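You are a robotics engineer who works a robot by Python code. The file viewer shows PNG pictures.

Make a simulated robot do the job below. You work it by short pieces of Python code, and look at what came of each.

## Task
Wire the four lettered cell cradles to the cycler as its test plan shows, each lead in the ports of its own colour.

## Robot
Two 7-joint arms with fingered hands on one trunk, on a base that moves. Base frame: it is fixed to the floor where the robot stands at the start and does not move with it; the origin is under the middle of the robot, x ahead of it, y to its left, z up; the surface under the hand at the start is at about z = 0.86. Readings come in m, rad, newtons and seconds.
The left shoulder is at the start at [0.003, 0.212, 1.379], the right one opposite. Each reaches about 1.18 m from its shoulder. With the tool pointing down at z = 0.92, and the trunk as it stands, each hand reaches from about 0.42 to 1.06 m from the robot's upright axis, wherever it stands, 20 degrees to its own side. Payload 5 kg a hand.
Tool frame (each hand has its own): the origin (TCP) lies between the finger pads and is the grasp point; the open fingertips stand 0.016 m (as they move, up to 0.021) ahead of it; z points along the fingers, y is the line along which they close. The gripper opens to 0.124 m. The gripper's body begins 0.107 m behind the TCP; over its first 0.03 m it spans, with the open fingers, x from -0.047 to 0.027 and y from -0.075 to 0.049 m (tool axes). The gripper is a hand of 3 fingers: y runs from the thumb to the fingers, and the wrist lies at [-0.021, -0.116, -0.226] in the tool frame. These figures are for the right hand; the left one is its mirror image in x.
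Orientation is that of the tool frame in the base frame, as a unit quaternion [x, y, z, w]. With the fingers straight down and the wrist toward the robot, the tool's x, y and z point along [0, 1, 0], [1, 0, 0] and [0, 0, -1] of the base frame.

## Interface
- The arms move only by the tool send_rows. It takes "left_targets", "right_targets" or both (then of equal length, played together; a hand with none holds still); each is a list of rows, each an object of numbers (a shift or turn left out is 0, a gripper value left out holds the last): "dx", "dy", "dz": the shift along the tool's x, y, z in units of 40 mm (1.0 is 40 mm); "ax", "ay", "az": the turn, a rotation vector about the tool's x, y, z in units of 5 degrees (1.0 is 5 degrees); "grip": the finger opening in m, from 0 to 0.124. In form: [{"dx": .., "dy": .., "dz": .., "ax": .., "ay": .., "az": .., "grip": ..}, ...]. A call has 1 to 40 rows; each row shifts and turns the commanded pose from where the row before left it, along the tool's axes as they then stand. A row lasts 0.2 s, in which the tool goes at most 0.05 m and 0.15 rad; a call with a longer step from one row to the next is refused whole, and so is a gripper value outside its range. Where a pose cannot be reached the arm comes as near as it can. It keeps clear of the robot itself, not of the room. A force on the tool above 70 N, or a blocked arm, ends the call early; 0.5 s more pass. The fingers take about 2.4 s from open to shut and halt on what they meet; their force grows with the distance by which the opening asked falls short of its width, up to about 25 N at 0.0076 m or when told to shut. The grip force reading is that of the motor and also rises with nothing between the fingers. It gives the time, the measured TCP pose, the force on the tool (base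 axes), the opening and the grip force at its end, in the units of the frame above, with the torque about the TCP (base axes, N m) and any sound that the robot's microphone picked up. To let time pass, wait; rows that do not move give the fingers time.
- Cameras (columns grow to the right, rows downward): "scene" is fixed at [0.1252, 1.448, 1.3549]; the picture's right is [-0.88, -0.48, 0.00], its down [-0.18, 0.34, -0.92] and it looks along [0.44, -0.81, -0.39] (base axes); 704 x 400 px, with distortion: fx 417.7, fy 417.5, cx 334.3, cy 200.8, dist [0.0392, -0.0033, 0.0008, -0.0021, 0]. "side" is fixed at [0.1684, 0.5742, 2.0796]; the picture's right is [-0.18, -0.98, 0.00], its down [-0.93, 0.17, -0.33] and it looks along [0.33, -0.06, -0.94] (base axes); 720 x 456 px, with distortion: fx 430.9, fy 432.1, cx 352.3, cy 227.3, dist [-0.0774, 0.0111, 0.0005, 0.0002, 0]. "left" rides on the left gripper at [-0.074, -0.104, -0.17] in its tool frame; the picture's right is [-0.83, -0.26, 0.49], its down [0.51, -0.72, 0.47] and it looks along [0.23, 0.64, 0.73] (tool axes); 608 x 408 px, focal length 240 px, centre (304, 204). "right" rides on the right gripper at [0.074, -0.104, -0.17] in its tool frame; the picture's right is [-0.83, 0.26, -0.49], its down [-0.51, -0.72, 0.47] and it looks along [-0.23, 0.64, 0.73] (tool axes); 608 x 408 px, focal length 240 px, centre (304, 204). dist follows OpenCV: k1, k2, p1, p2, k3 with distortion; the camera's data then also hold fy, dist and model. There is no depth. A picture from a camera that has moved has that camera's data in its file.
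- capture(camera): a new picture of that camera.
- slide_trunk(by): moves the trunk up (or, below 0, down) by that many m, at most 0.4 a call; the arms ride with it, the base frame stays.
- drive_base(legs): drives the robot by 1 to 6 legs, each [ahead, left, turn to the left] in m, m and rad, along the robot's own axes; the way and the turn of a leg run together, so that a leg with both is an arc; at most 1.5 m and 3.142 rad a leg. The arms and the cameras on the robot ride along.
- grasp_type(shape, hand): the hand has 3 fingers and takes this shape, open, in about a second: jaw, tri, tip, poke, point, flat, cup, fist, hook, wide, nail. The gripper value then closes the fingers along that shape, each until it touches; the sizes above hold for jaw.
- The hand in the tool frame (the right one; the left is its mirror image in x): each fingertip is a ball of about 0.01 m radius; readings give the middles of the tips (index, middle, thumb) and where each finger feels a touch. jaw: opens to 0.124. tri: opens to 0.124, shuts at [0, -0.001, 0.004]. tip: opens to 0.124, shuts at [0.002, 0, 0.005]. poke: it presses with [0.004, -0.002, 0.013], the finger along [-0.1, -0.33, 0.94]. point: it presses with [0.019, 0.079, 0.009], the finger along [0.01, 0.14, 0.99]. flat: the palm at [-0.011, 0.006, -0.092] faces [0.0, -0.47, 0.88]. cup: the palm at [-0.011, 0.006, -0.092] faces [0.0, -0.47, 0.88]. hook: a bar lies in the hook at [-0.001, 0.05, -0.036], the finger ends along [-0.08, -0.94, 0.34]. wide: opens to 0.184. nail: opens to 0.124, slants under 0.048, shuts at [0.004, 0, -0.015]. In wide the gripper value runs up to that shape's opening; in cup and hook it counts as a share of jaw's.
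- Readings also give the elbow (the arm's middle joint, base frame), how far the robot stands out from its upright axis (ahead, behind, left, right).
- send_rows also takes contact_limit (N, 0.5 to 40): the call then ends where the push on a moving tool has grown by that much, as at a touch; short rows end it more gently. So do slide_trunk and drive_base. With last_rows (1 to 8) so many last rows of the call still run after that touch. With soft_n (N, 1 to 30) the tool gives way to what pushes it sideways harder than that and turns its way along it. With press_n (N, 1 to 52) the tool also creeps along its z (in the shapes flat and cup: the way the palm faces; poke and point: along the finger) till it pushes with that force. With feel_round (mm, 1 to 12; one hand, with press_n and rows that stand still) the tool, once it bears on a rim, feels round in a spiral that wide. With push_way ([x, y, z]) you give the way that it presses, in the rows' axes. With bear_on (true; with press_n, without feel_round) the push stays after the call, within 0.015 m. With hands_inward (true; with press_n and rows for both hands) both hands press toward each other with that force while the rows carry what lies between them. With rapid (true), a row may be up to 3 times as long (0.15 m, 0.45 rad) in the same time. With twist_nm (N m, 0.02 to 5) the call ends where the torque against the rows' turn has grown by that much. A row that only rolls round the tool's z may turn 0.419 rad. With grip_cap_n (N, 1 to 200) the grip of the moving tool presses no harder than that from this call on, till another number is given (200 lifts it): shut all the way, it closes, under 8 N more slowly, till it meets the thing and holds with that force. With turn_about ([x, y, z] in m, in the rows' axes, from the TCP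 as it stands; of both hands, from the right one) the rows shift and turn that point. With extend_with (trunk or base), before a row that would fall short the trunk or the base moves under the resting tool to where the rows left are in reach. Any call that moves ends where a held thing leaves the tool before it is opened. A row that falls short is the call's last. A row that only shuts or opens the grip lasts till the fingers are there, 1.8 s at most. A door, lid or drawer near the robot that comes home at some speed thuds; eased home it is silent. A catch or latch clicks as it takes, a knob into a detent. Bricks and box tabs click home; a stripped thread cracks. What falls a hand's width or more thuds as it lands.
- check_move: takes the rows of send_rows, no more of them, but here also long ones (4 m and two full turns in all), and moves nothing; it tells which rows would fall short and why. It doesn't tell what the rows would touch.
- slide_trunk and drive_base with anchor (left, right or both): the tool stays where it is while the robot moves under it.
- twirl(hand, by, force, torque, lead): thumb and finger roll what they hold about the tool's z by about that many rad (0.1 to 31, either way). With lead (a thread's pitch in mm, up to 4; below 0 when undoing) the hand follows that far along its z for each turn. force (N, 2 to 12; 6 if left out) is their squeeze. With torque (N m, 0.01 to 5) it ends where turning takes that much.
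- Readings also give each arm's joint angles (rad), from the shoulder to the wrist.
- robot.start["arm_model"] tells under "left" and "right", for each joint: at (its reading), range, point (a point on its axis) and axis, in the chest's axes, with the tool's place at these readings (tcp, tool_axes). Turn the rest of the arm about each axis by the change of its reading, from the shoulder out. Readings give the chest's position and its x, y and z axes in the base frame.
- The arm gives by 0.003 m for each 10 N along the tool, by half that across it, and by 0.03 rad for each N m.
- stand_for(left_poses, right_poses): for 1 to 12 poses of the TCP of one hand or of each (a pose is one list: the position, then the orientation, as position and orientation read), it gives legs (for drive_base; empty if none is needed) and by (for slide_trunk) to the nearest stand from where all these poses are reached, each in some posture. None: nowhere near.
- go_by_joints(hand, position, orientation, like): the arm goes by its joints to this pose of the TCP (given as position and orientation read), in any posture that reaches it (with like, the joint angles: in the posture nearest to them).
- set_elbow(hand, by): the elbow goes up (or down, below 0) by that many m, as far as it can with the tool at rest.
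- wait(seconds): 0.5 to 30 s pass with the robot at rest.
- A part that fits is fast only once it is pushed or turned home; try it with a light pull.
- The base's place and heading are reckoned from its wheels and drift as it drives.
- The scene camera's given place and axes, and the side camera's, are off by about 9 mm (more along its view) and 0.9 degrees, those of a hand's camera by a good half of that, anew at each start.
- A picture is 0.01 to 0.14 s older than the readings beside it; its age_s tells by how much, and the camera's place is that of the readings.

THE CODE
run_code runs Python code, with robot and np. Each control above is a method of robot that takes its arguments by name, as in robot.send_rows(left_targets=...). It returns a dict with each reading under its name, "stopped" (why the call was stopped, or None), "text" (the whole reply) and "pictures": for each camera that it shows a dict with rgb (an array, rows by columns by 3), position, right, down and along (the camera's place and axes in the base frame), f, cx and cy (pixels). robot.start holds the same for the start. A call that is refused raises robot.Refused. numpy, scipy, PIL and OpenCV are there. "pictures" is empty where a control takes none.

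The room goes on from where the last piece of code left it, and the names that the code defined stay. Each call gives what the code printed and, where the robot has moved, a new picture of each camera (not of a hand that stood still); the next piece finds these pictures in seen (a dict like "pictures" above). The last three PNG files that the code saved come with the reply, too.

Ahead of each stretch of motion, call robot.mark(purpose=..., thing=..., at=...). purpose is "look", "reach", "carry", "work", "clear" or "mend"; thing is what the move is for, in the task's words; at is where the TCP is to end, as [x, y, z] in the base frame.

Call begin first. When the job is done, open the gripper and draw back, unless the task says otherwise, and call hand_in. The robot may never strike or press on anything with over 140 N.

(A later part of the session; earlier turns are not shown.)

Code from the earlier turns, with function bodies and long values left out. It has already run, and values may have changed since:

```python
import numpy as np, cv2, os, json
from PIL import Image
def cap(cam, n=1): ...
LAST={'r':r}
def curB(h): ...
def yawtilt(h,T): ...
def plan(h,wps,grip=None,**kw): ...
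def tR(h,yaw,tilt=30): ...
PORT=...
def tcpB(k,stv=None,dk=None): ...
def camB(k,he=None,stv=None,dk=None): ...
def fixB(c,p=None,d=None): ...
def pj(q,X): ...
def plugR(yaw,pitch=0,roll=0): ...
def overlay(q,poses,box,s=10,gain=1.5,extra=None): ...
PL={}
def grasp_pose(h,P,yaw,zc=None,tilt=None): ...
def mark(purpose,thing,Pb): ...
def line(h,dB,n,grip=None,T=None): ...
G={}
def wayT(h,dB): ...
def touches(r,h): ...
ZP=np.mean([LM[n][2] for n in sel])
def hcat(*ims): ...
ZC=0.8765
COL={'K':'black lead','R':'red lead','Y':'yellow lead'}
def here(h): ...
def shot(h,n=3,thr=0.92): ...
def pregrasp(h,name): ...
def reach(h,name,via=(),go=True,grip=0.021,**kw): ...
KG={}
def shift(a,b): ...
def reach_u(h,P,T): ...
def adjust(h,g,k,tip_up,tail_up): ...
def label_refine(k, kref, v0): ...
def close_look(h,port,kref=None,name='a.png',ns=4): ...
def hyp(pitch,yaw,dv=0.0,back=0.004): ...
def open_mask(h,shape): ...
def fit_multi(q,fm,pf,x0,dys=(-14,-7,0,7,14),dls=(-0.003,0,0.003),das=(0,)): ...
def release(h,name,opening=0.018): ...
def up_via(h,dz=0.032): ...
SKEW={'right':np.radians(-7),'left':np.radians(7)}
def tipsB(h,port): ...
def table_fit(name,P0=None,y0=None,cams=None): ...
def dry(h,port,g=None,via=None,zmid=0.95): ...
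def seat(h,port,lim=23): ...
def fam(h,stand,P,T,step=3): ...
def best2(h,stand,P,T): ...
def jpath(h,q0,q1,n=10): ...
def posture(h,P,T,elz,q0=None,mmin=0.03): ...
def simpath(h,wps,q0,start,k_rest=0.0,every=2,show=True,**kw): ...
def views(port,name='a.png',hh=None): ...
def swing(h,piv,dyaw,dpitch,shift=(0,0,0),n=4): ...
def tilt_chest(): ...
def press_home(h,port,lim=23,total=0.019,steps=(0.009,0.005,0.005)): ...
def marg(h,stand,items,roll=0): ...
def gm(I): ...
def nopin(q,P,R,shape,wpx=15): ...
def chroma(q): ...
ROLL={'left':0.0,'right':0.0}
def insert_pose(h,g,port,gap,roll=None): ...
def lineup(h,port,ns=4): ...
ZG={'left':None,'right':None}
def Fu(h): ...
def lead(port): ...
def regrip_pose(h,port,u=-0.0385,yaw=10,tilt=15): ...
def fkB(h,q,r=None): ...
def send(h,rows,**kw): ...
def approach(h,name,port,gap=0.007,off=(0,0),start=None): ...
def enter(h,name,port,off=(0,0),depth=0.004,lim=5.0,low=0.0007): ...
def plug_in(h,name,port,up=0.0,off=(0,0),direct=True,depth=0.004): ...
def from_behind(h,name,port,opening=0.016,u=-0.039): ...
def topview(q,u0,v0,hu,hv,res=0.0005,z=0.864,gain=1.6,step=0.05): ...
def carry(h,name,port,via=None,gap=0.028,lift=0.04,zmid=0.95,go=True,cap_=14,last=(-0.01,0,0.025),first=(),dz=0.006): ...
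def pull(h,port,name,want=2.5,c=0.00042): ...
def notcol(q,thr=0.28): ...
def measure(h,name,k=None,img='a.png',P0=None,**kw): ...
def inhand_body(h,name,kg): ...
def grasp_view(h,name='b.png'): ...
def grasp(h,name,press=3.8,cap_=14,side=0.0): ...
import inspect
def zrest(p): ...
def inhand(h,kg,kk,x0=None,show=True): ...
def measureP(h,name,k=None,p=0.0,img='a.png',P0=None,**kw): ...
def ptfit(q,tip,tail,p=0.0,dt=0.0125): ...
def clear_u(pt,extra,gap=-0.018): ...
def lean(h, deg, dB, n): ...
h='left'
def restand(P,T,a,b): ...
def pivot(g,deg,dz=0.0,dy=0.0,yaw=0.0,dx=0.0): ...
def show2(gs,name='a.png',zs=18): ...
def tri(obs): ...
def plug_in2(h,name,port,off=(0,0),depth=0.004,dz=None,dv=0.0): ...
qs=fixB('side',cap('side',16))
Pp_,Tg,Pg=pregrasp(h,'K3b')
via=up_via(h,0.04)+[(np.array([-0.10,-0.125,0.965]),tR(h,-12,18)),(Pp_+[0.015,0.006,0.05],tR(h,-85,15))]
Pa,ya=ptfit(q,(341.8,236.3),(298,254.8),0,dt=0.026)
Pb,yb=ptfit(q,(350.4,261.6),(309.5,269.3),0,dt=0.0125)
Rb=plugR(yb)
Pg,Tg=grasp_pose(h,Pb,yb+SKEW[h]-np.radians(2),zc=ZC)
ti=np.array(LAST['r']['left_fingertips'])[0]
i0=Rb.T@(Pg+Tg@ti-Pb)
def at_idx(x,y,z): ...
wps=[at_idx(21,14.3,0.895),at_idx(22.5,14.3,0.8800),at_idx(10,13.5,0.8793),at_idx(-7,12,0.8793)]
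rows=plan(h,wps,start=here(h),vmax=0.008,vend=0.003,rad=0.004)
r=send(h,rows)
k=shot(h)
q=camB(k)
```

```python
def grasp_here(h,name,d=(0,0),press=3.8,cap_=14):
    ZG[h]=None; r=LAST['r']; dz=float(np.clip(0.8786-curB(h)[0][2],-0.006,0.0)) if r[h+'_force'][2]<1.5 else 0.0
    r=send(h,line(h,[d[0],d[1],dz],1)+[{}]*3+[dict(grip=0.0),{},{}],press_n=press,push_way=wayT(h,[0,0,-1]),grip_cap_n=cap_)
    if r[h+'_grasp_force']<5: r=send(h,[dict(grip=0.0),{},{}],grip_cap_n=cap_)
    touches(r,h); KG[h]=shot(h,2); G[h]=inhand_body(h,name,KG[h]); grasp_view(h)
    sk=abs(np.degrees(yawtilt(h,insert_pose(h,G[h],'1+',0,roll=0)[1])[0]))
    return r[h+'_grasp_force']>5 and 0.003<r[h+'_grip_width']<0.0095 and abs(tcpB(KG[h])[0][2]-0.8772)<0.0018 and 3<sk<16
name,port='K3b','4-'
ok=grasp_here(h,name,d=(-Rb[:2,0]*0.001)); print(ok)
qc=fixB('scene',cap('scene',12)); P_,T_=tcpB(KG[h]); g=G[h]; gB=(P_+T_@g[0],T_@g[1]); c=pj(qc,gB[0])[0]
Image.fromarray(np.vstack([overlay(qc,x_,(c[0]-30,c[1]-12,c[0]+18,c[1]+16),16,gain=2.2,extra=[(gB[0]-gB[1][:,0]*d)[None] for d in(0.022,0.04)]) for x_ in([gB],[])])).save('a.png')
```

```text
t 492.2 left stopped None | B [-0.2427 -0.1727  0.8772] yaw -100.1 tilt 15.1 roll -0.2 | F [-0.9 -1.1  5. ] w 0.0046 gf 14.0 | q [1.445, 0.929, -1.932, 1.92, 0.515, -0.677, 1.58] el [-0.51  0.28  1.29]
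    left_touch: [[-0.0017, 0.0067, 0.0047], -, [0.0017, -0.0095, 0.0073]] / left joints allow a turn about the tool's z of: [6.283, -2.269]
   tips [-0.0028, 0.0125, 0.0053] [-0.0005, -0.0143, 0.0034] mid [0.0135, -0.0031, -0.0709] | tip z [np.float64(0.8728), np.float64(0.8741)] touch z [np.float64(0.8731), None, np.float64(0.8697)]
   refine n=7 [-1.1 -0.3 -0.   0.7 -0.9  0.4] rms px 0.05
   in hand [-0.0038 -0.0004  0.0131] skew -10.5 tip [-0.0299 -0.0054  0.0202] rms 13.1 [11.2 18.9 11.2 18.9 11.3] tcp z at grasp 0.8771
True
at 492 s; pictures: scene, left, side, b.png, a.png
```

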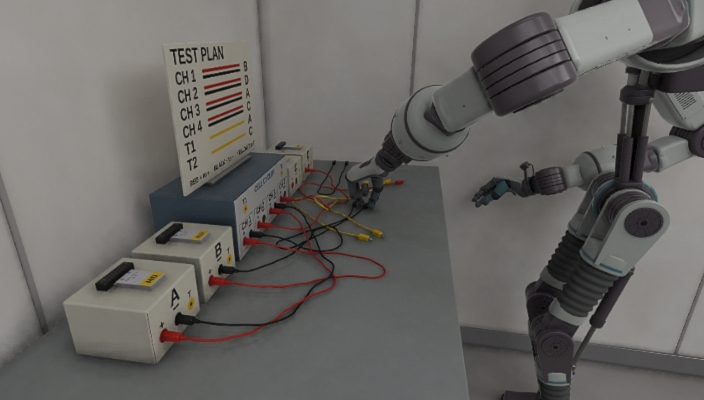

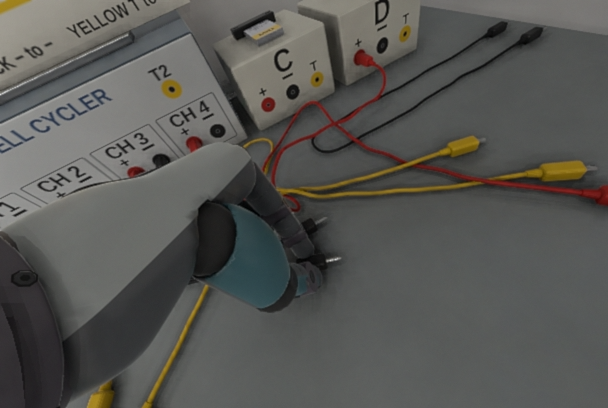

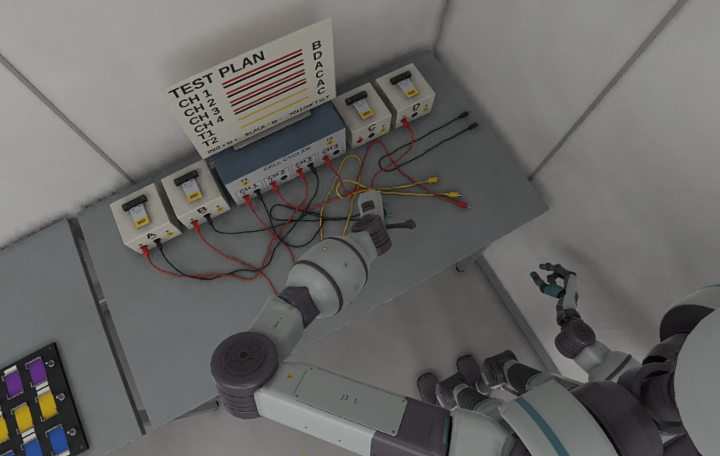

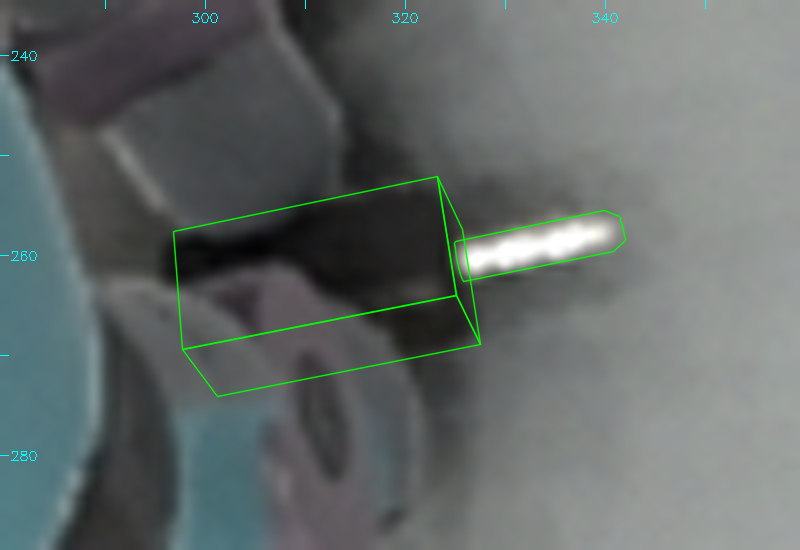

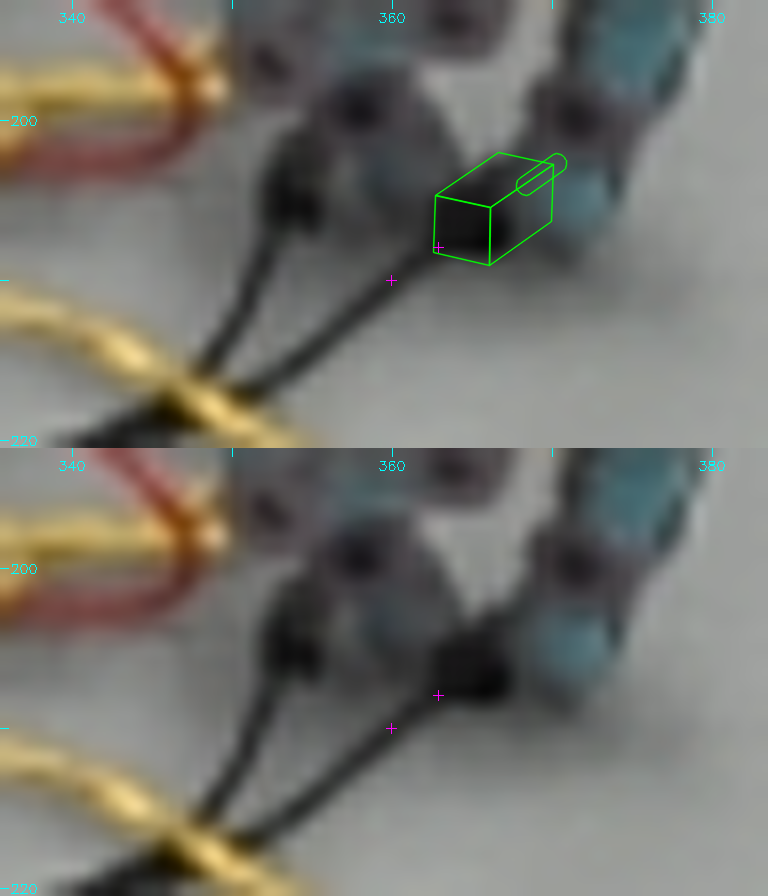

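```python
ROLL[h]=np.radians(-12)
via=[(np.array([-0.2,-0.165,0.95]),tR(h,-60,15)),(np.array([-0.125,-0.16,0.955]),tR(h,-10,15))]
k=carry(h,name,port,via=via,lift=0.05,last=(-0.008,-0.003,0.03),dz=0.004)
```

```text
t 496.9 left stopped None | B [-0.0631 -0.1523  0.9065] yaw 10.6 tilt 13.1 roll -11.9 | F [-0.9  0.8 -0.2] w 0.0057 gf 6.3 | q [1.314, 0.456, -1.466, 1.237, 0.904, -1.717, 2.749] el [-0.42  0.08  1.23]
    left_touch: [[-0.0019, 0.006, 0.0046], -, [-0.0026, -0.0067, 0.0041]] / left joints allow a turn about the tool's z of: [6.283, -0.698]
   tips [-0.0033, 0.0131, 0.005] [-0.0001, -0.0156, 0.0044] mid [0.0135, -0.0031, -0.0709] | tip z [np.float64(0.8997), np.float64(0.9055)] touch z [np.float64(0.9013), None, np.float64(0.9045)]
   in hand [-0.0039 -0.0006  0.0131] skew -5.8 tip [-0.0303 -0.0033  0.0203] rms 11.3 [11.5 14.  11.5 14.1 11.5] tcp z at grasp 0.8771
   tip moved in hand [-0.4  2.1  0.1] tip-port [-28.4   1.9   1.2] [] chest 0.1113
at 497 s; pictures: scene, left, side, a.png
```

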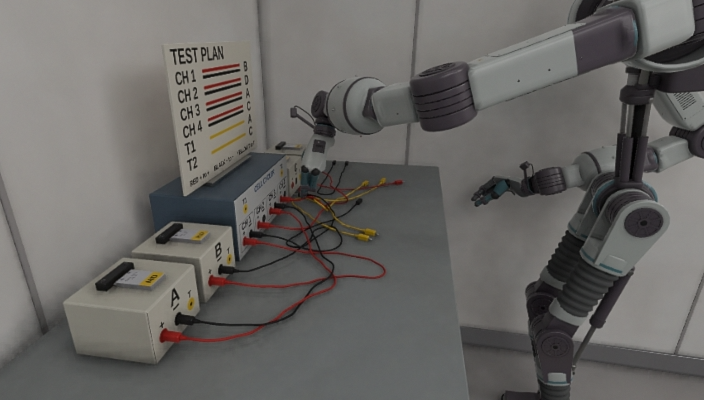

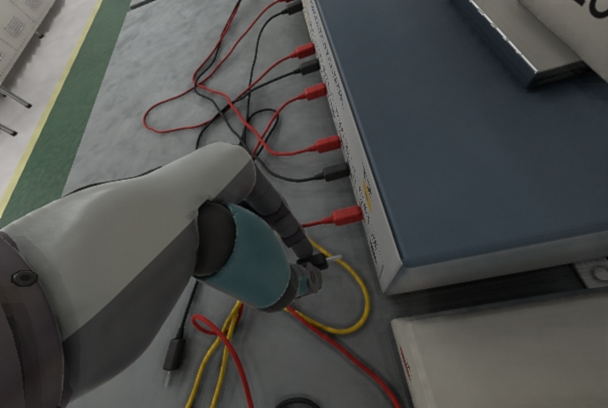

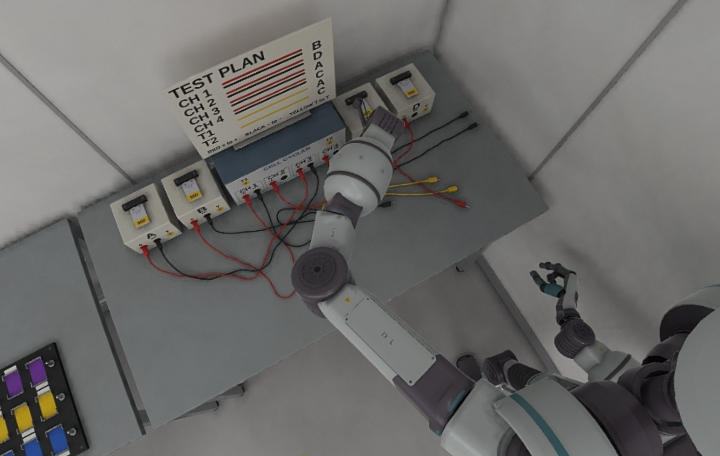

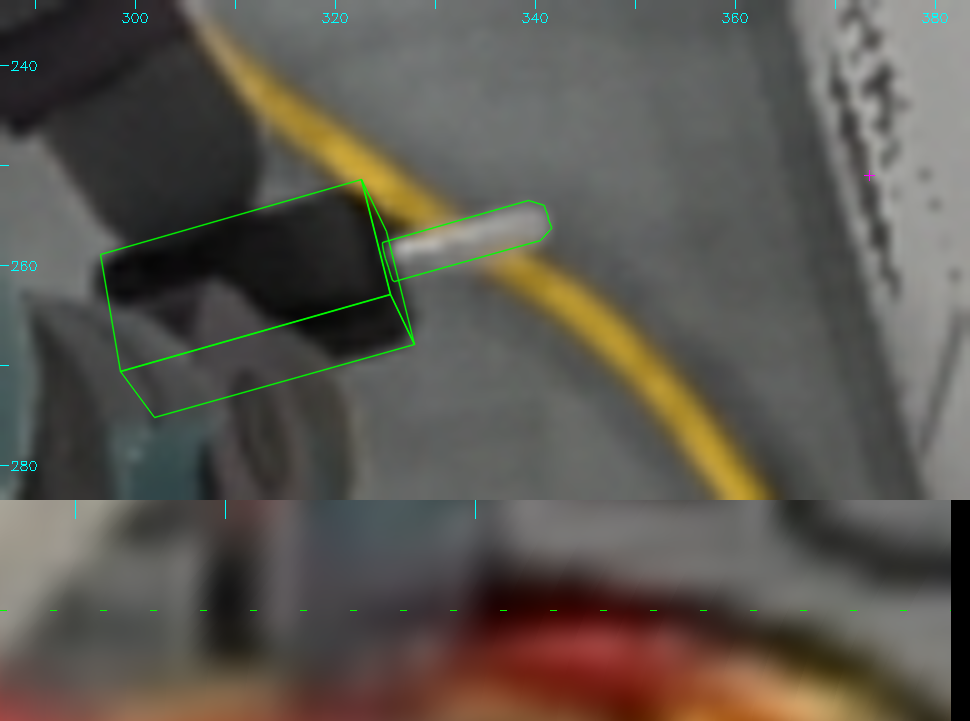

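```python
G[h]=adjust(h,G[h],k,0.0004,0.0004); ok=plug_in2(h,name,port,depth=0.0038)
```

```text
t 498.5 left stopped None | B [-0.0402 -0.1523  0.9046] yaw 5.8 tilt 14.5 roll -11.9 | F [-0.2 -0.2  0.5] w 0.0057 gf 6.5 | q [1.337, 0.445, -1.497, 1.194, 0.888, -1.644, 2.667] el [-0.41  0.08  1.23]
    left_touch: [[-0.0014, 0.0067, 0.0053], -, [-0.0024, -0.0077, 0.0037]] / left joints allow a turn about the tool's z of: [6.283, -0.698]
   tip [-5.5 -0.6 -0.4] chest 0.1142
t 500.0 left stopped None | B [-0.0324 -0.1514  0.9056] yaw 5.9 tilt 14.4 roll -12.0 | F [-2.3  0.3  0.9] w 0.0057 gf 10.3 | q [1.339, 0.431, -1.494, 1.159, 0.887, -1.635, 2.648] el [-0.42  0.07  1.23]
    left_touch: [[-0.0017, 0.0056, 0.005], -, [-0.0026, -0.0074, 0.0043]] / left joints allow a turn about the tool's z of: [6.283, -0.698]
   tip [2.3 0.3 0.5]
t 501.2 left stopped None | B [-0.0257 -0.1508  0.9037] yaw 5.9 tilt 14.5 roll -11.9 | F [-7.7  1.5  1.5] w 0.0041 gf 14.1 | q [1.339, 0.419, -1.491, 1.129, 0.885, -1.627, 2.634] el [-0.41  0.07  1.23]
    left_touch: [[-0.0017, 0.0072, 0.0054], -, [-0.0017, -0.0058, 0.0042]] / left joints allow a turn about the tool's z of: [6.283, -0.873]
   tip [ 9.1  0.8 -1.4] chest 0.1133
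t 503.2 left stopped None | B [-0.0153 -0.1517  0.9042] yaw 6.0 tilt 14.1 roll -12.0 | F [-17.9   2.1   4.5] w 0.0048 gf 22.0 | q [1.342, 0.394, -1.484, 1.07, 0.885, -1.614, 2.601] el [-0.41  0.05  1.23]
    left_touch: [[-0.0018, 0.0068, 0.0049], -, [0.0039, -0.0049, 0.0026]] / left joints allow a turn about the tool's z of: [4.189, -0.873] / heard: snap
   tip [19.4 -0.  -1.1] fingers [[-12.2, 14.3, 3.1], [-17.7, -11.8, 8.5]] chest 0.1119
t 504.5 left stopped None | B [-0.0146 -0.1519  0.9045] yaw 6.6 tilt 14.0 roll -12.1 | F [-1.8  1.7  3.5] w 0.004 gf 22.2 | q [1.34, 0.4, -1.477, 1.086, 0.885, -1.627, 2.615] el [-0.41  0.06  1.23]
    left_touch: [[-0.0022, 0.0076, 0.0055], -, [0.0042, -0.0047, 0.0024]] / left joints allow a turn about the tool's z of: [6.283, -0.873]
   pull -1.8 N
t 505.8 left stopped None | B [-0.0213 -0.1511  0.9024] yaw 6.3 tilt 14.2 roll -12.0 | F [-6.5  1.3 -0.4] w 0.0052 gf 21.5 | q [1.335, 0.41, -1.48, 1.105, 0.88, -1.627, 2.623] el [-0.41  0.06  1.23]
    left_touch: [[-0.0108, 0.006, 0.0062], -, [-0.0008, -0.0053, 0.0027]] / left joints allow a turn about the tool's z of: [6.283, -0.873]
   pull -6.5 N
NOT SEATED
at 506 s; pictures: scene, left, side, a.png
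```

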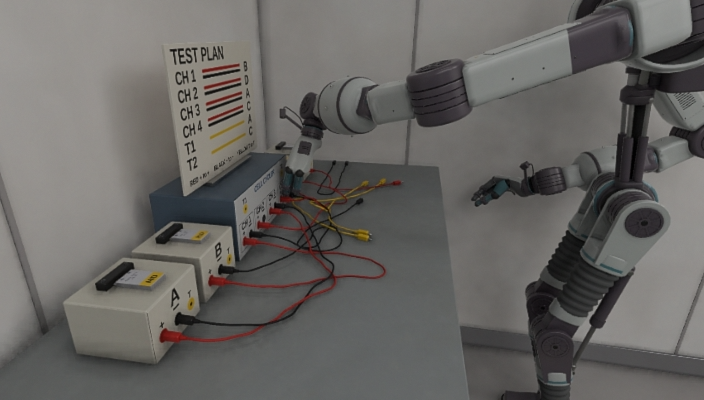

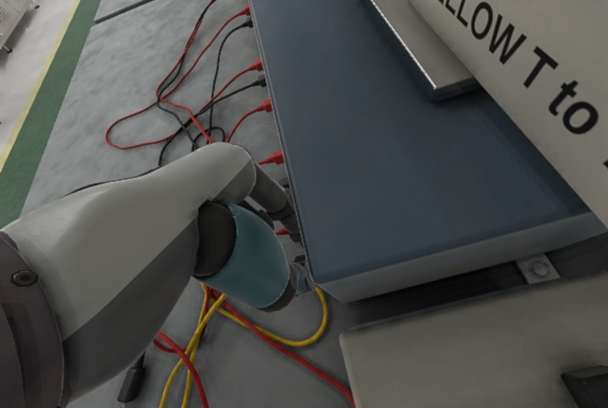

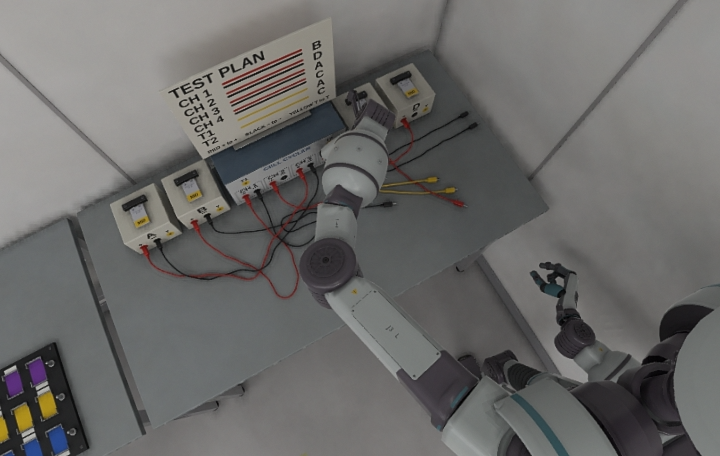

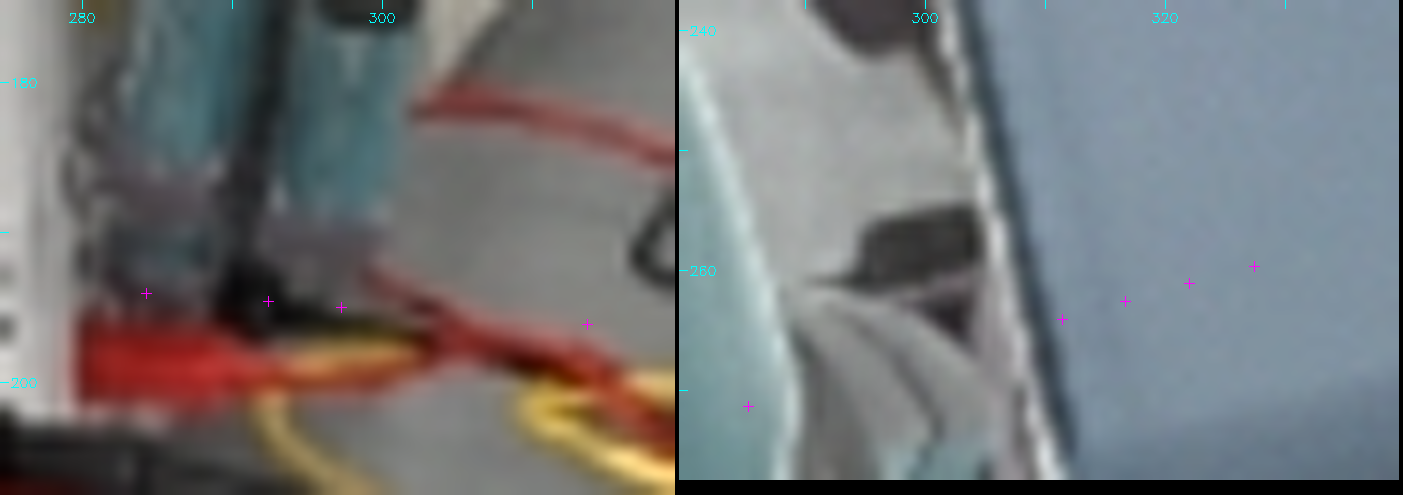

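```python
r=LAST['r']; print(r['text'][:900]); print(tipsB(h,port).tolist(), tilt_chest())
qc=fixB('scene',cap('scene',16)); c=pj(qc,PORT[port])[0]
def seated(p): return (PORT[p]+[-0.0125,0,0],plugR(0))
Image.fromarray(np.vstack([overlay(qc,x_,(c[0]-20,c[1]-22,c[0]+28,c[1]+14),14,gain=2.2) for x_ in([seated('4-'),seated('4+')],[])])).save('a.png')
```

```text
t: 505.8
left_position: [0.8058, 0.5141, 0.9023]
left_orientation: [-0.229, 0.96, -0.075, 0.14]
left_force: [-6.6, -0.9, -0.4]
left_mean force: [-6.36, -0.23, -0.38]
left_moment: [-0.08, 0.08, 0.25]
left_grip_width: 0.0052
left_grasp_force: 21.5
left_shape: tip
left_fingertips: [[-0.0123, 0.0122, 0.0063], [0.0135, -0.0031, -0.0709], [0.0009, -0.0138, 0.0038]]
left_touch: [[-0.0108, 0.006, 0.0062], -, [-0.0008, -0.0053, 0.0027]]
left_joint angles: [1.335, 0.41, -1.48, 1.105, 0.88, -1.627, 2.623]
left_elbow: [0.3703, 0.5876, 1.2269]
right_position: [0.3777, -0.0538, 0.768]
right_orientation: [0.874, 0.221, 0.425, -0.086]
right_force: [0.3, -0.6, 0.5]
right_mean force: [0.35, 0.23, 0.23]
right_moment: [0.04, -0.02, -0.02]
right_grip_width: 0.0188
right_grasp_force: 0.0
right_shape: tip
right_fingertips: [[0.0025, 0.0183, 0.0055], [-0.0122, -0.0042, -0.0571], [-0.0005, -0.0203, 0.0026]]
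righ
[[-9.2, 15.6, 2.6], [-19.7, -11.3, 7.3]] 0.11374150517730983
at 506 s; pictures: a.png
```

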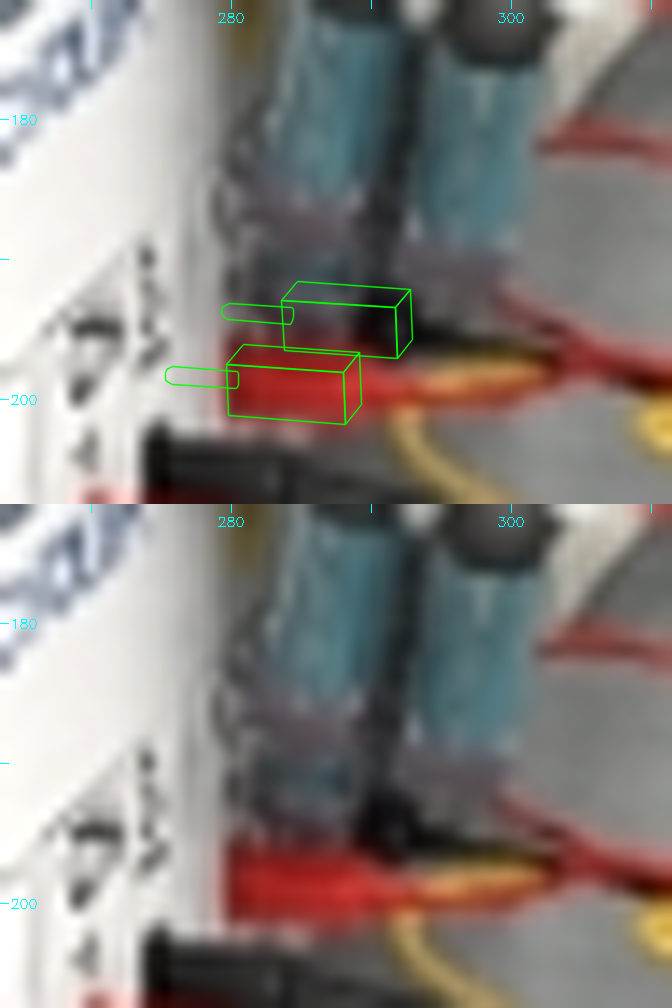

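```python
mark('work',COL['K'],curB(h)[0]+[-0.002,0,0])
r=send(h,[dict(grip=0.011)]); print(tipsB(h,port).tolist())
f=tipsB(h,port); d=np.array([-0.0145-f[:,0].mean()*1e-3,-f[:,1].mean()*1e-3*0.5,0.0045-f[:,2].mean()*1e-3]); print(d)
r=send(h,line(h,d,2)+[dict(grip=0.0),{}],grip_cap_n=12); print(tipsB(h,port).tolist())
ok=pull(h,port,name,want=3.0); print(ok,tipsB(h,port).tolist())
```

```text
t 508.0 left stopped None | B [-0.022  -0.1509  0.904 ] yaw 6.7 tilt 14.3 roll -11.9 | F [ 1.5 -2.3  3.1] w 0.0147 gf 4.3 | q [1.335, 0.408, -1.478, 1.105, 0.88, -1.634, 2.627] el [-0.41  0.06  1.23]
    left_touch: [[-0.0084, 0.0298, -0.0015], -, [-0.0014, -0.0069, 0.0029]] / left joints allow a turn about the tool's z of: [6.283, -0.873]
[[-13.4, 17.0, 4.0], [-20.1, -14.6, 10.3]]
[ 0.00225 -0.0006  -0.00265]
t 509.3 left stopped None | B [-0.0209 -0.1518  0.9022] yaw 6.3 tilt 14.4 roll -11.8 | F [-4.4  0.2 10.2] w 0.0127 gf 12.0 | q [1.333, 0.405, -1.478, 1.096, 0.876, -1.625, 2.621] el [-0.41  0.06  1.23]
    left_touch: [[-0.003, 0.0061, 0.0037], -, [0.0004, -0.0067, 0.0028]] / left joints allow a turn about the tool's z of: [6.283, -0.873]
[[-17.1, 13.8, 2.7], [-19.4, -13.2, 7.9]]
t 510.5 left stopped None | B [-0.0206 -0.1504  0.9023] yaw 6.3 tilt 14.3 roll -11.9 | F [ 3.4 -0.1  5.1] w 0.0136 gf 12.0 | q [1.332, 0.41, -1.475, 1.105, 0.874, -1.625, 2.623] el [-0.41  0.06  1.23]
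    left_touch: [[-0.0025, 0.0059, 0.0043], -, [0.0009, -0.0069, 0.0027]] / left joints allow a turn about the tool's z of: [6.283, -0.873]
   pull 3.4 N
True [[-17.9, 15.1, 3.0], [-19.7, -12.2, 8.1]]
at 511 s; pictures: scene, right, left, side
```

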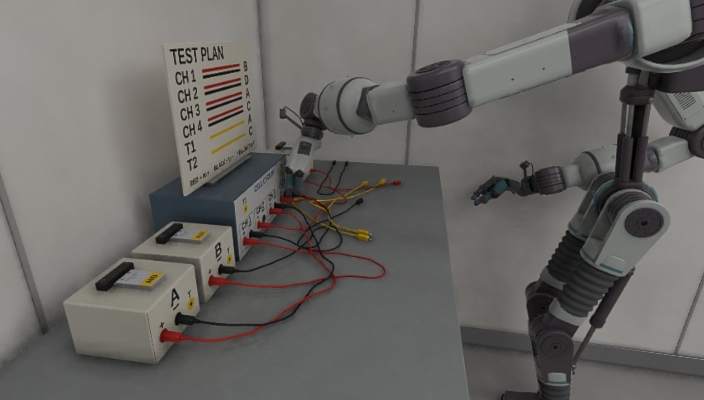

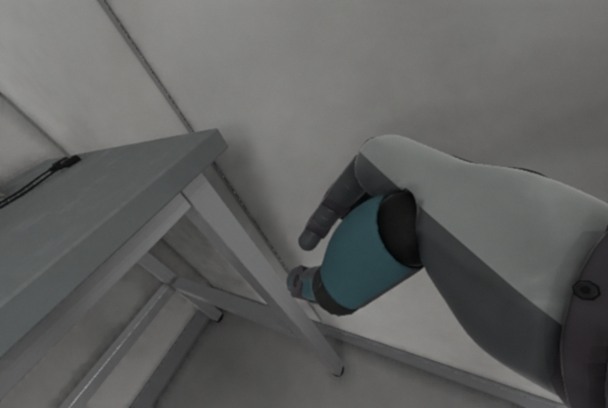

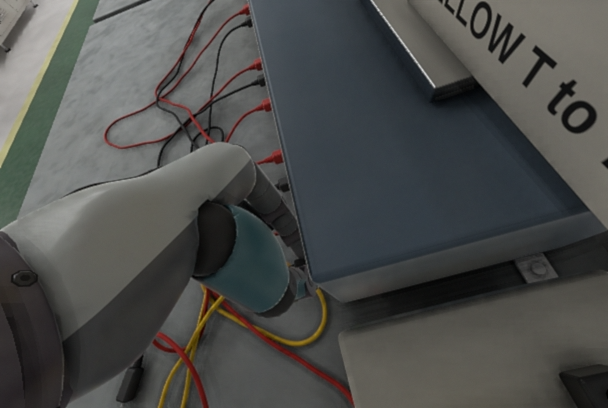

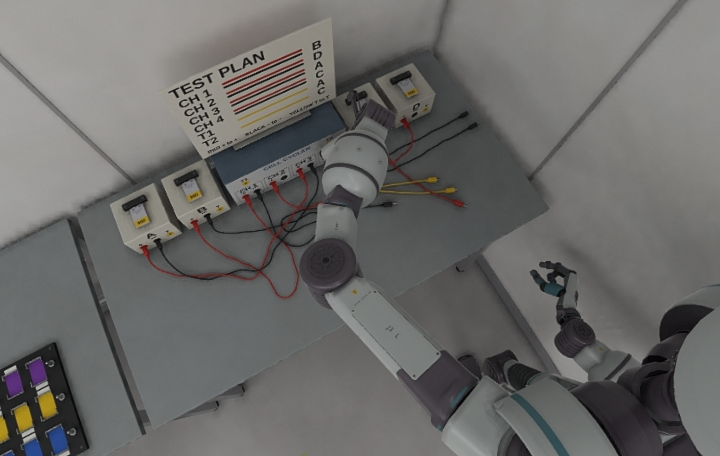

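```python
qs=fixB('side',cap('side',16)); qc=fixB('scene',cap('scene',16))
Image.fromarray(topview(qs,-0.2,-0.36,0.2,0.29,0.0004,ZP,1.9,0.05)).save('a.png')
Image.fromarray(overlay(qc,[],(280,150,420,260),10,gain=2.0)).save('b.png')
table_fit('K3a',P0=np.r_[-0.215,-0.215,ZP],y0=np.radians(-110),cams=[qs]); print(curB('right')[0])
```

```text
K3a [-0.2185 -0.2134  0.8655] -111.0 rms 6.1
[-0.61039666 -0.54855827  0.77209105]
at 511 s; pictures: a.png, b.png
```

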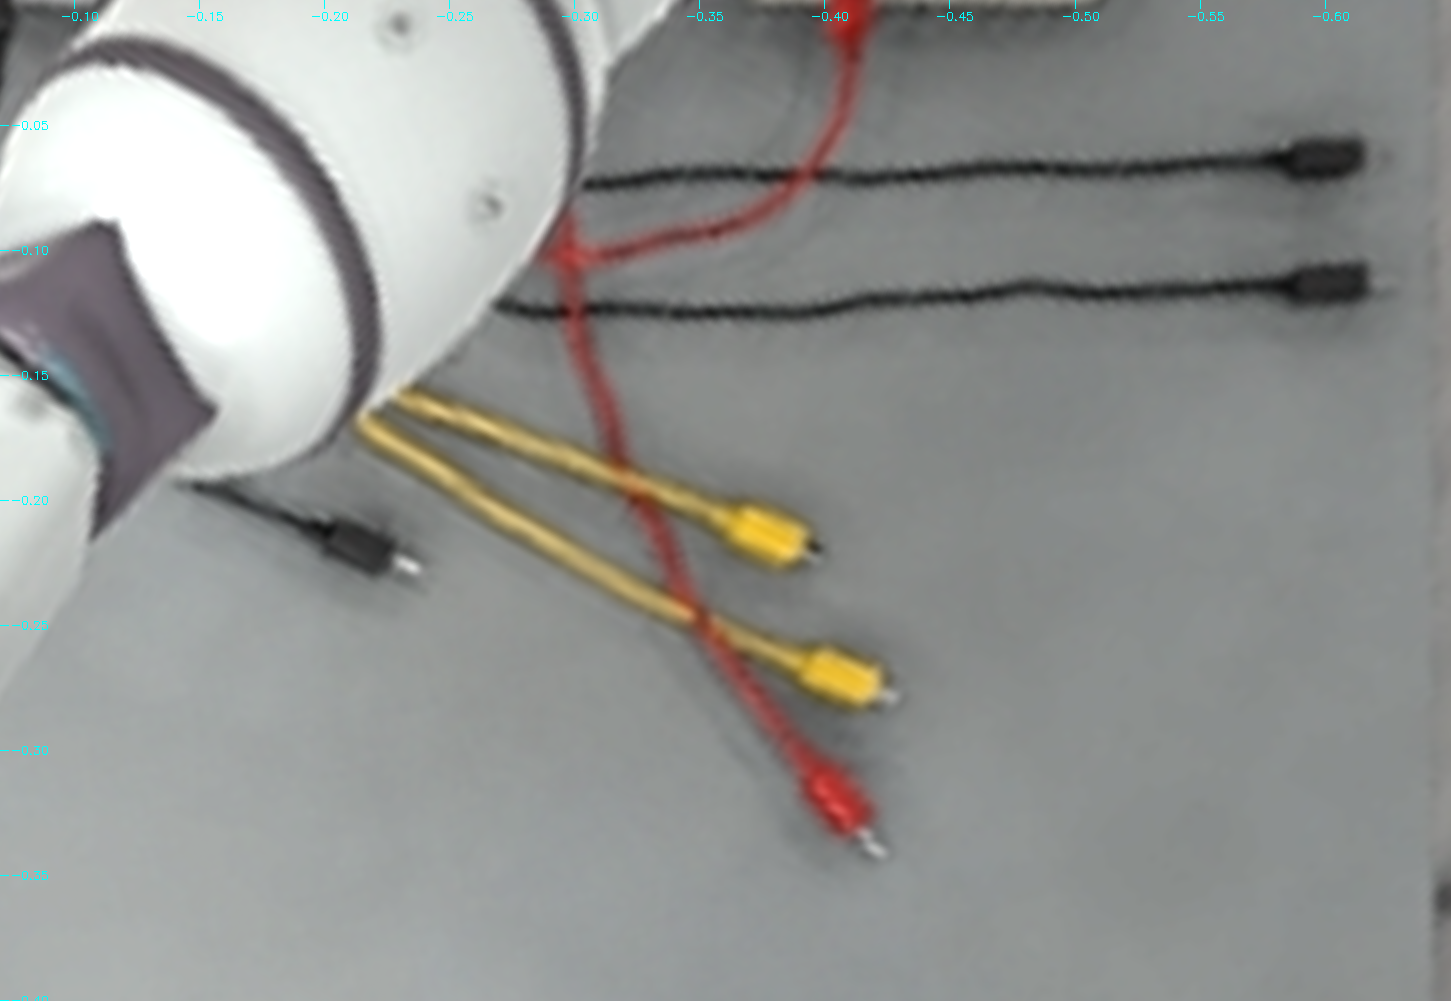

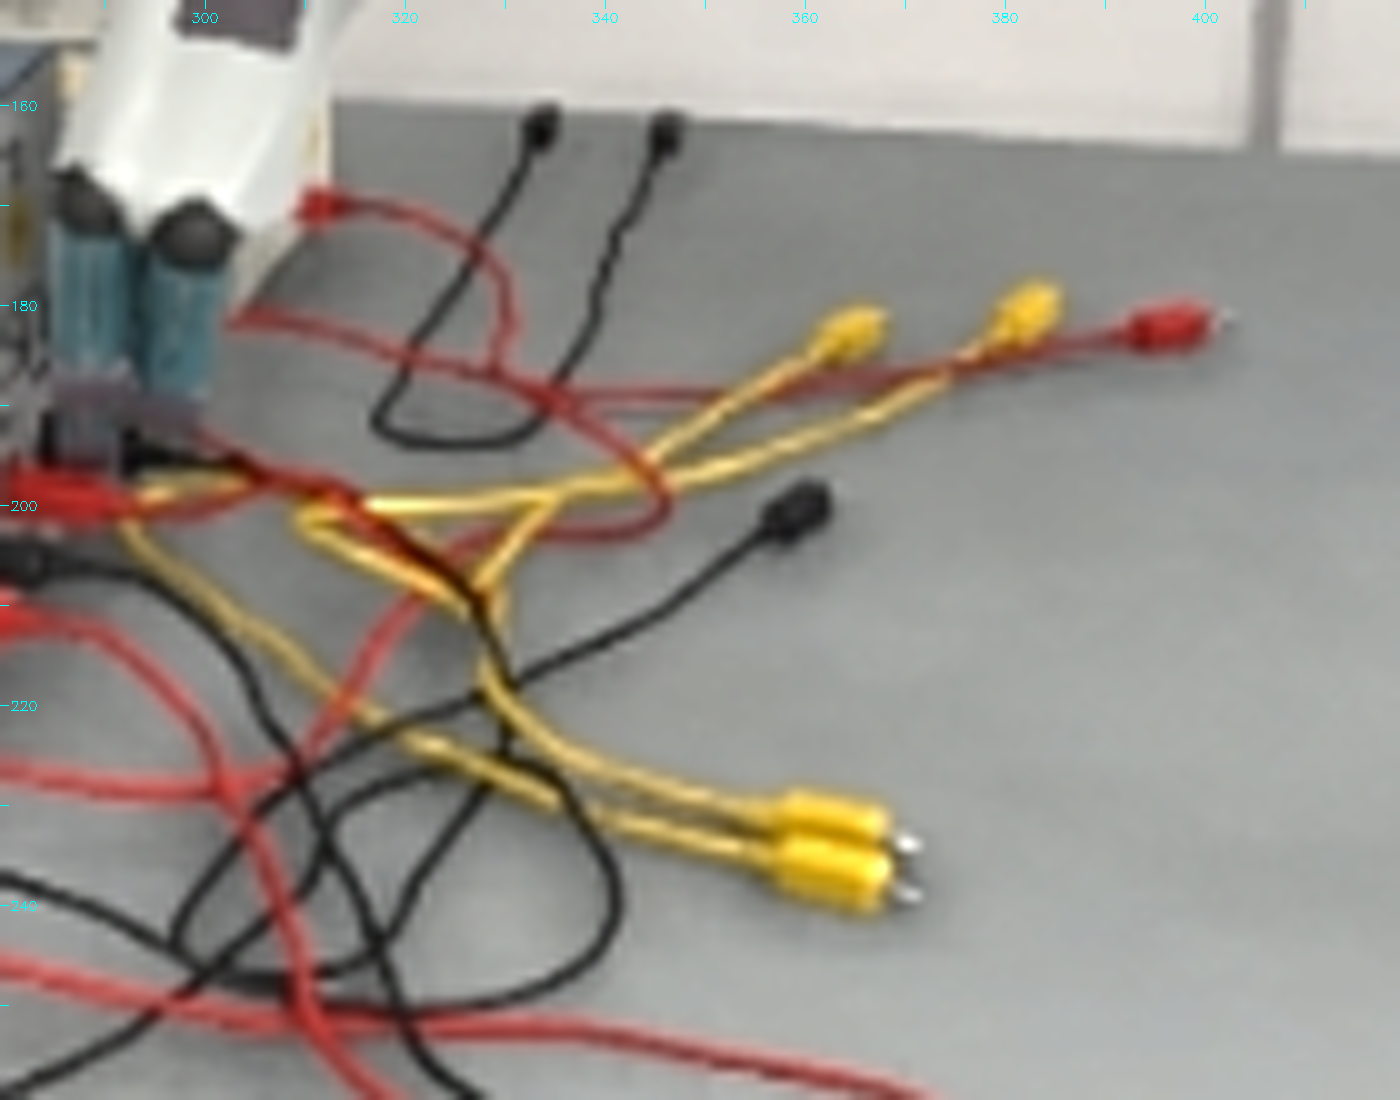

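```python
def leave_to(h,prev,name,mid,opening=0.014,grip=0.019,up=0.04,go=True,**kw):
    # let go, rise, and sweep to the next plug; a jump of the hand at the release comes back by itself on the way
    P0,T0=curB(h); release(h,prev,opening); P1,T1=curB(h); j=P1[2]-P0[2]; j=j if j>0.006 else 0.0
    Pp_,Tg,Pg=pregrasp(h,name); st=(P1-[0,0,j],T1)
    rows=plan(h,[(st[0]+[-0.008,0,up],T1)]+list(mid)+[(Pp_+[0,0,0.02],Tg),(Pp_,Tg)],start=st,rad=0.02,**kw); rows[min(3,len(rows)-1)]['grip']=grip
    c=robot.check_move(**{h+'_targets':rows})
    if not c['text'].startswith('every row is in reach') or not go: print(len(rows),c['text']); return None
    mark('reach',COL[name[0]],Pg); send(h,rows); return measure(h,name)
name,port='K3a','C-'
Pp_,Tg,Pg=pregrasp(h,name)
k=leave_to(h,'K3b',name,[(np.array([-0.10,-0.16,0.965]),tR(h,-15,15)),(Pp_+[0.012,0.004,0.05],tR(h,-90,15))])
```

```text
t 511.8 left stopped None | B [-0.0205 -0.1524  0.9044] yaw 6.3 tilt 14.3 roll -11.8 | F [ 1.  -0.9  1.7] w 0.0162 gf 7.1 | q [1.333, 0.408, -1.475, 1.107, 0.873, -1.628, 2.623] el [-0.41  0.06  1.23]
    left_touch: [[-0.0017, 0.0303, -0.0062], -, [0.0004, -0.0065, 0.0035]] / left joints allow a turn about the tool's z of: [6.283, -0.873]
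t 517.1 left stopped None | B [-0.2148 -0.1959  0.9097] yaw -102.2 tilt 15.3 roll 0.1 | F [-0.3  0.2  0.3] w 0.0177 gf 0.1 | q [1.461, 0.895, -1.857, 1.881, 0.658, -0.689, 1.435] el [-0.5   0.27  1.3 ]
    left joints allow a turn about the tool's z of: [0.698, -2.269]
   refine n=6 [ 0.3 -0.  -0.1  0.5 -0.3  0.1] rms px 0.03
    K3a [-0.2187 -0.2134  0.8655] yaw -112.0 rms 10.5 moved [-0.2  0.   0. ] -1.0
at 517 s; pictures: scene, left, side, a.png
```

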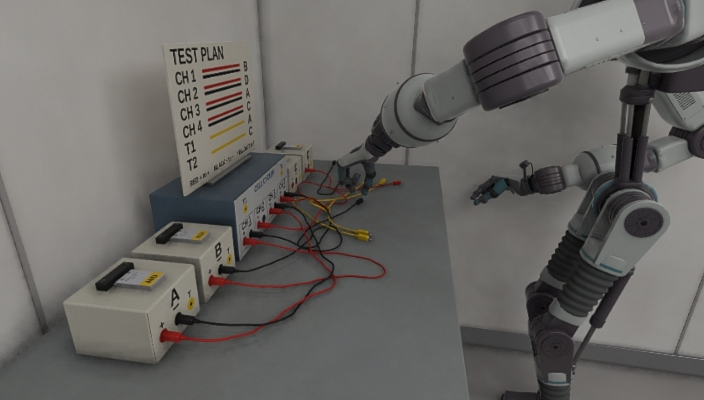

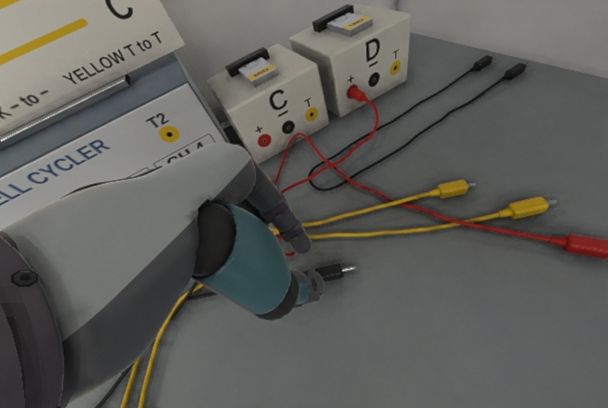

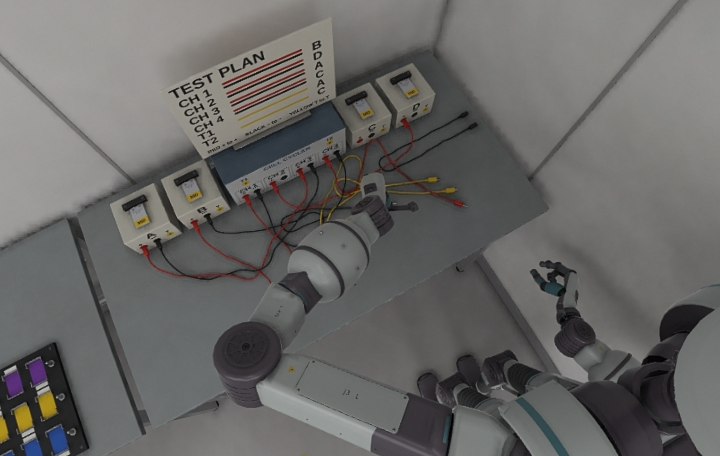

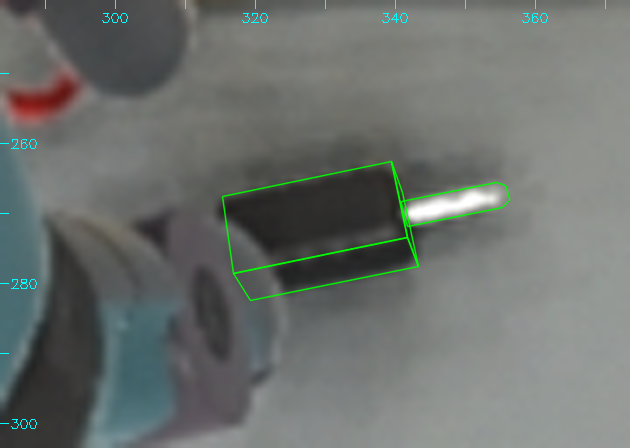

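```python
qs=fixB('side',cap('side',12)); qc=fixB('scene',cap('scene',12)); q=camB(k)
a=overlay(qs,[],(330,115,420,190),8,gain=1.8); b=overlay(q,[],(240,90,400,215),5,gain=1.8); c_=overlay(qc,[],(280,150,350,215),9,gain=2)
Image.fromarray(hcat(a,b)).save('a.png'); Image.fromarray(c_).save('b.png')
```

```text
at 517 s; pictures: a.png, b.png
```

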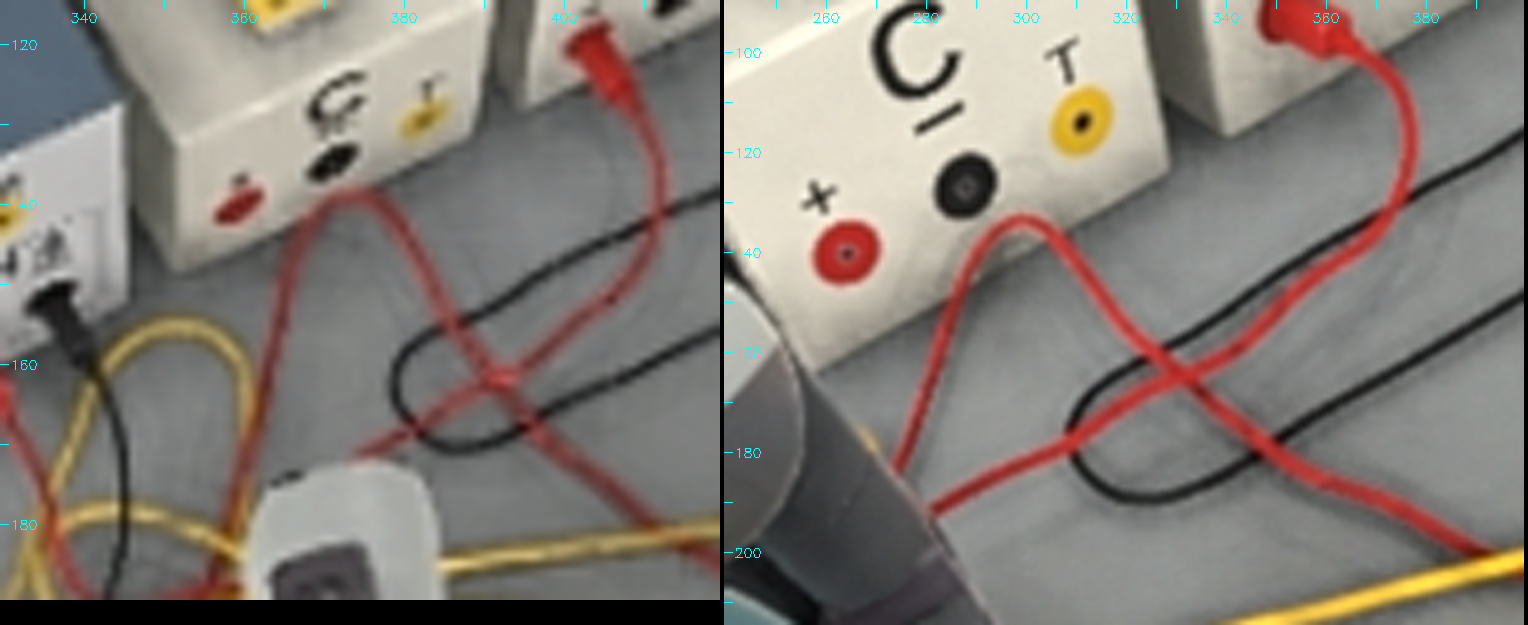

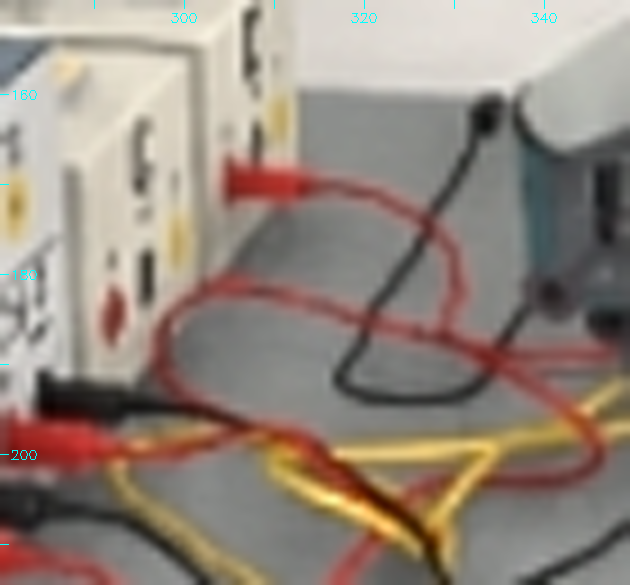

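```python
print(tri([(q,(299,133.5)),(qs,(374,139)),(qc,(300.5,183))]), tri([(q,(331,164)),(qs,(392,162)),(qc,(332,187))]), tri([(q,(313,147)),(qs,(382,148)),(qc,(314,183))]))
```

```text
[-0.01297974 -0.28684969  0.88367697] [-0.11165831 -0.29068047  0.88179357] [-0.05663311 -0.28955154  0.88551441]
at 517 s; pictures: none, as the robot has not moved
```

```python
ROLL[h]=np.radians(-15)
ok=grasp(h,name); print(ok)
if ok:
    via=[(np.array([-0.19,-0.225,0.945]),tR(h,-62,15)),(np.array([-0.12,-0.262,0.95]),tR(h,-10,15))]
    k=carry(h,name,port,via=via,lift=0.045,last=(-0.008,0,0.028),dz=0.004)
```

```text
t 518.2 left stopped None | B [-0.2153 -0.2057  0.8803] yaw -103.0 tilt 15.3 roll -0.2 | F [-0.6  0.2  0. ] w 0.0177 gf 0.1 | q [1.407, 0.862, -1.847, 1.84, 0.613, -0.668, 1.445] el [-0.5   0.26  1.28]
    left joints allow a turn about the tool's z of: [0.698, -2.269]
t 521.2 left stopped None | B [-0.2159 -0.2055  0.8771] yaw -103.0 tilt 15.3 roll -0.2 | F [-0.1 -0.4  2.6] w 0.0074 gf 14.4 | q [1.4, 0.862, -1.843, 1.836, 0.609, -0.667, 1.445] el [-0.49  0.26  1.28]
    left_touch: [[-0.0028, 0.0077, 0.0049], -, [-0.0001, -0.008, 0.006]] / left joints allow a turn about the tool's z of: [0.698, -2.269]
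   tips [-0.004, 0.0128, 0.0045] [-0.0001, -0.0141, 0.0047] mid [0.0117, -0.0028, -0.0701] | tip z [np.float64(0.8738), np.float64(0.8726)] touch z [np.float64(0.8731), None, np.float64(0.8714)]
   refine n=6 [-0.5  0.2  1.1  0.8  0.2 -0.2] rms px 0.04
   in hand [-0.0054 -0.0004  0.0134] skew -11.0 tip [-0.0314 -0.0057  0.0205] rms 13.1 [11.4 19.7 11.4 19.6 11.4] tcp z at grasp 0.8770
True
t 526.8 left stopped None | B [-0.0653 -0.2785  0.9074] yaw 10.9 tilt 13.1 roll -14.5 | F [ 1.  -0.   0.1] w 0.0075 gf 6.3 | q [1.255, 0.239, -1.328, 1.1, 0.803, -1.778, 2.763] el [-0.41 -0.02  1.2 ]
    left_touch: [[-0.0025, 0.0069, 0.0056], -, [-0.0015, -0.0066, 0.0042]] / left joints allow a turn about the tool's z of: [6.283, -0.698]
   tips [-0.0029, 0.0149, 0.005] [-0.0011, -0.0146, 0.0042] mid [0.0117, -0.0028, -0.0701] | tip z [np.float64(0.8996), np.float64(0.9073)] touch z [np.float64(0.9009), None, np.float64(0.9054)]
   refine n=2 [-0.2 -0.   0.1  0.1 -0.4 -0.3] rms px 0.02
   in hand [-0.0052 -0.      0.0133] skew -7.9 tip [-0.0315 -0.0038  0.0206] rms 5.5 [ 8.2 10.1  8.2 10.   8.2] tcp z at grasp 0.8770
   tip moved in hand [-0.1  1.9  0. ] tip-port [-28.9   0.3   1.8] ['CT', 'T2'] chest 0.1112
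at 527 s; pictures: scene, left, side, b.png, a.png
```

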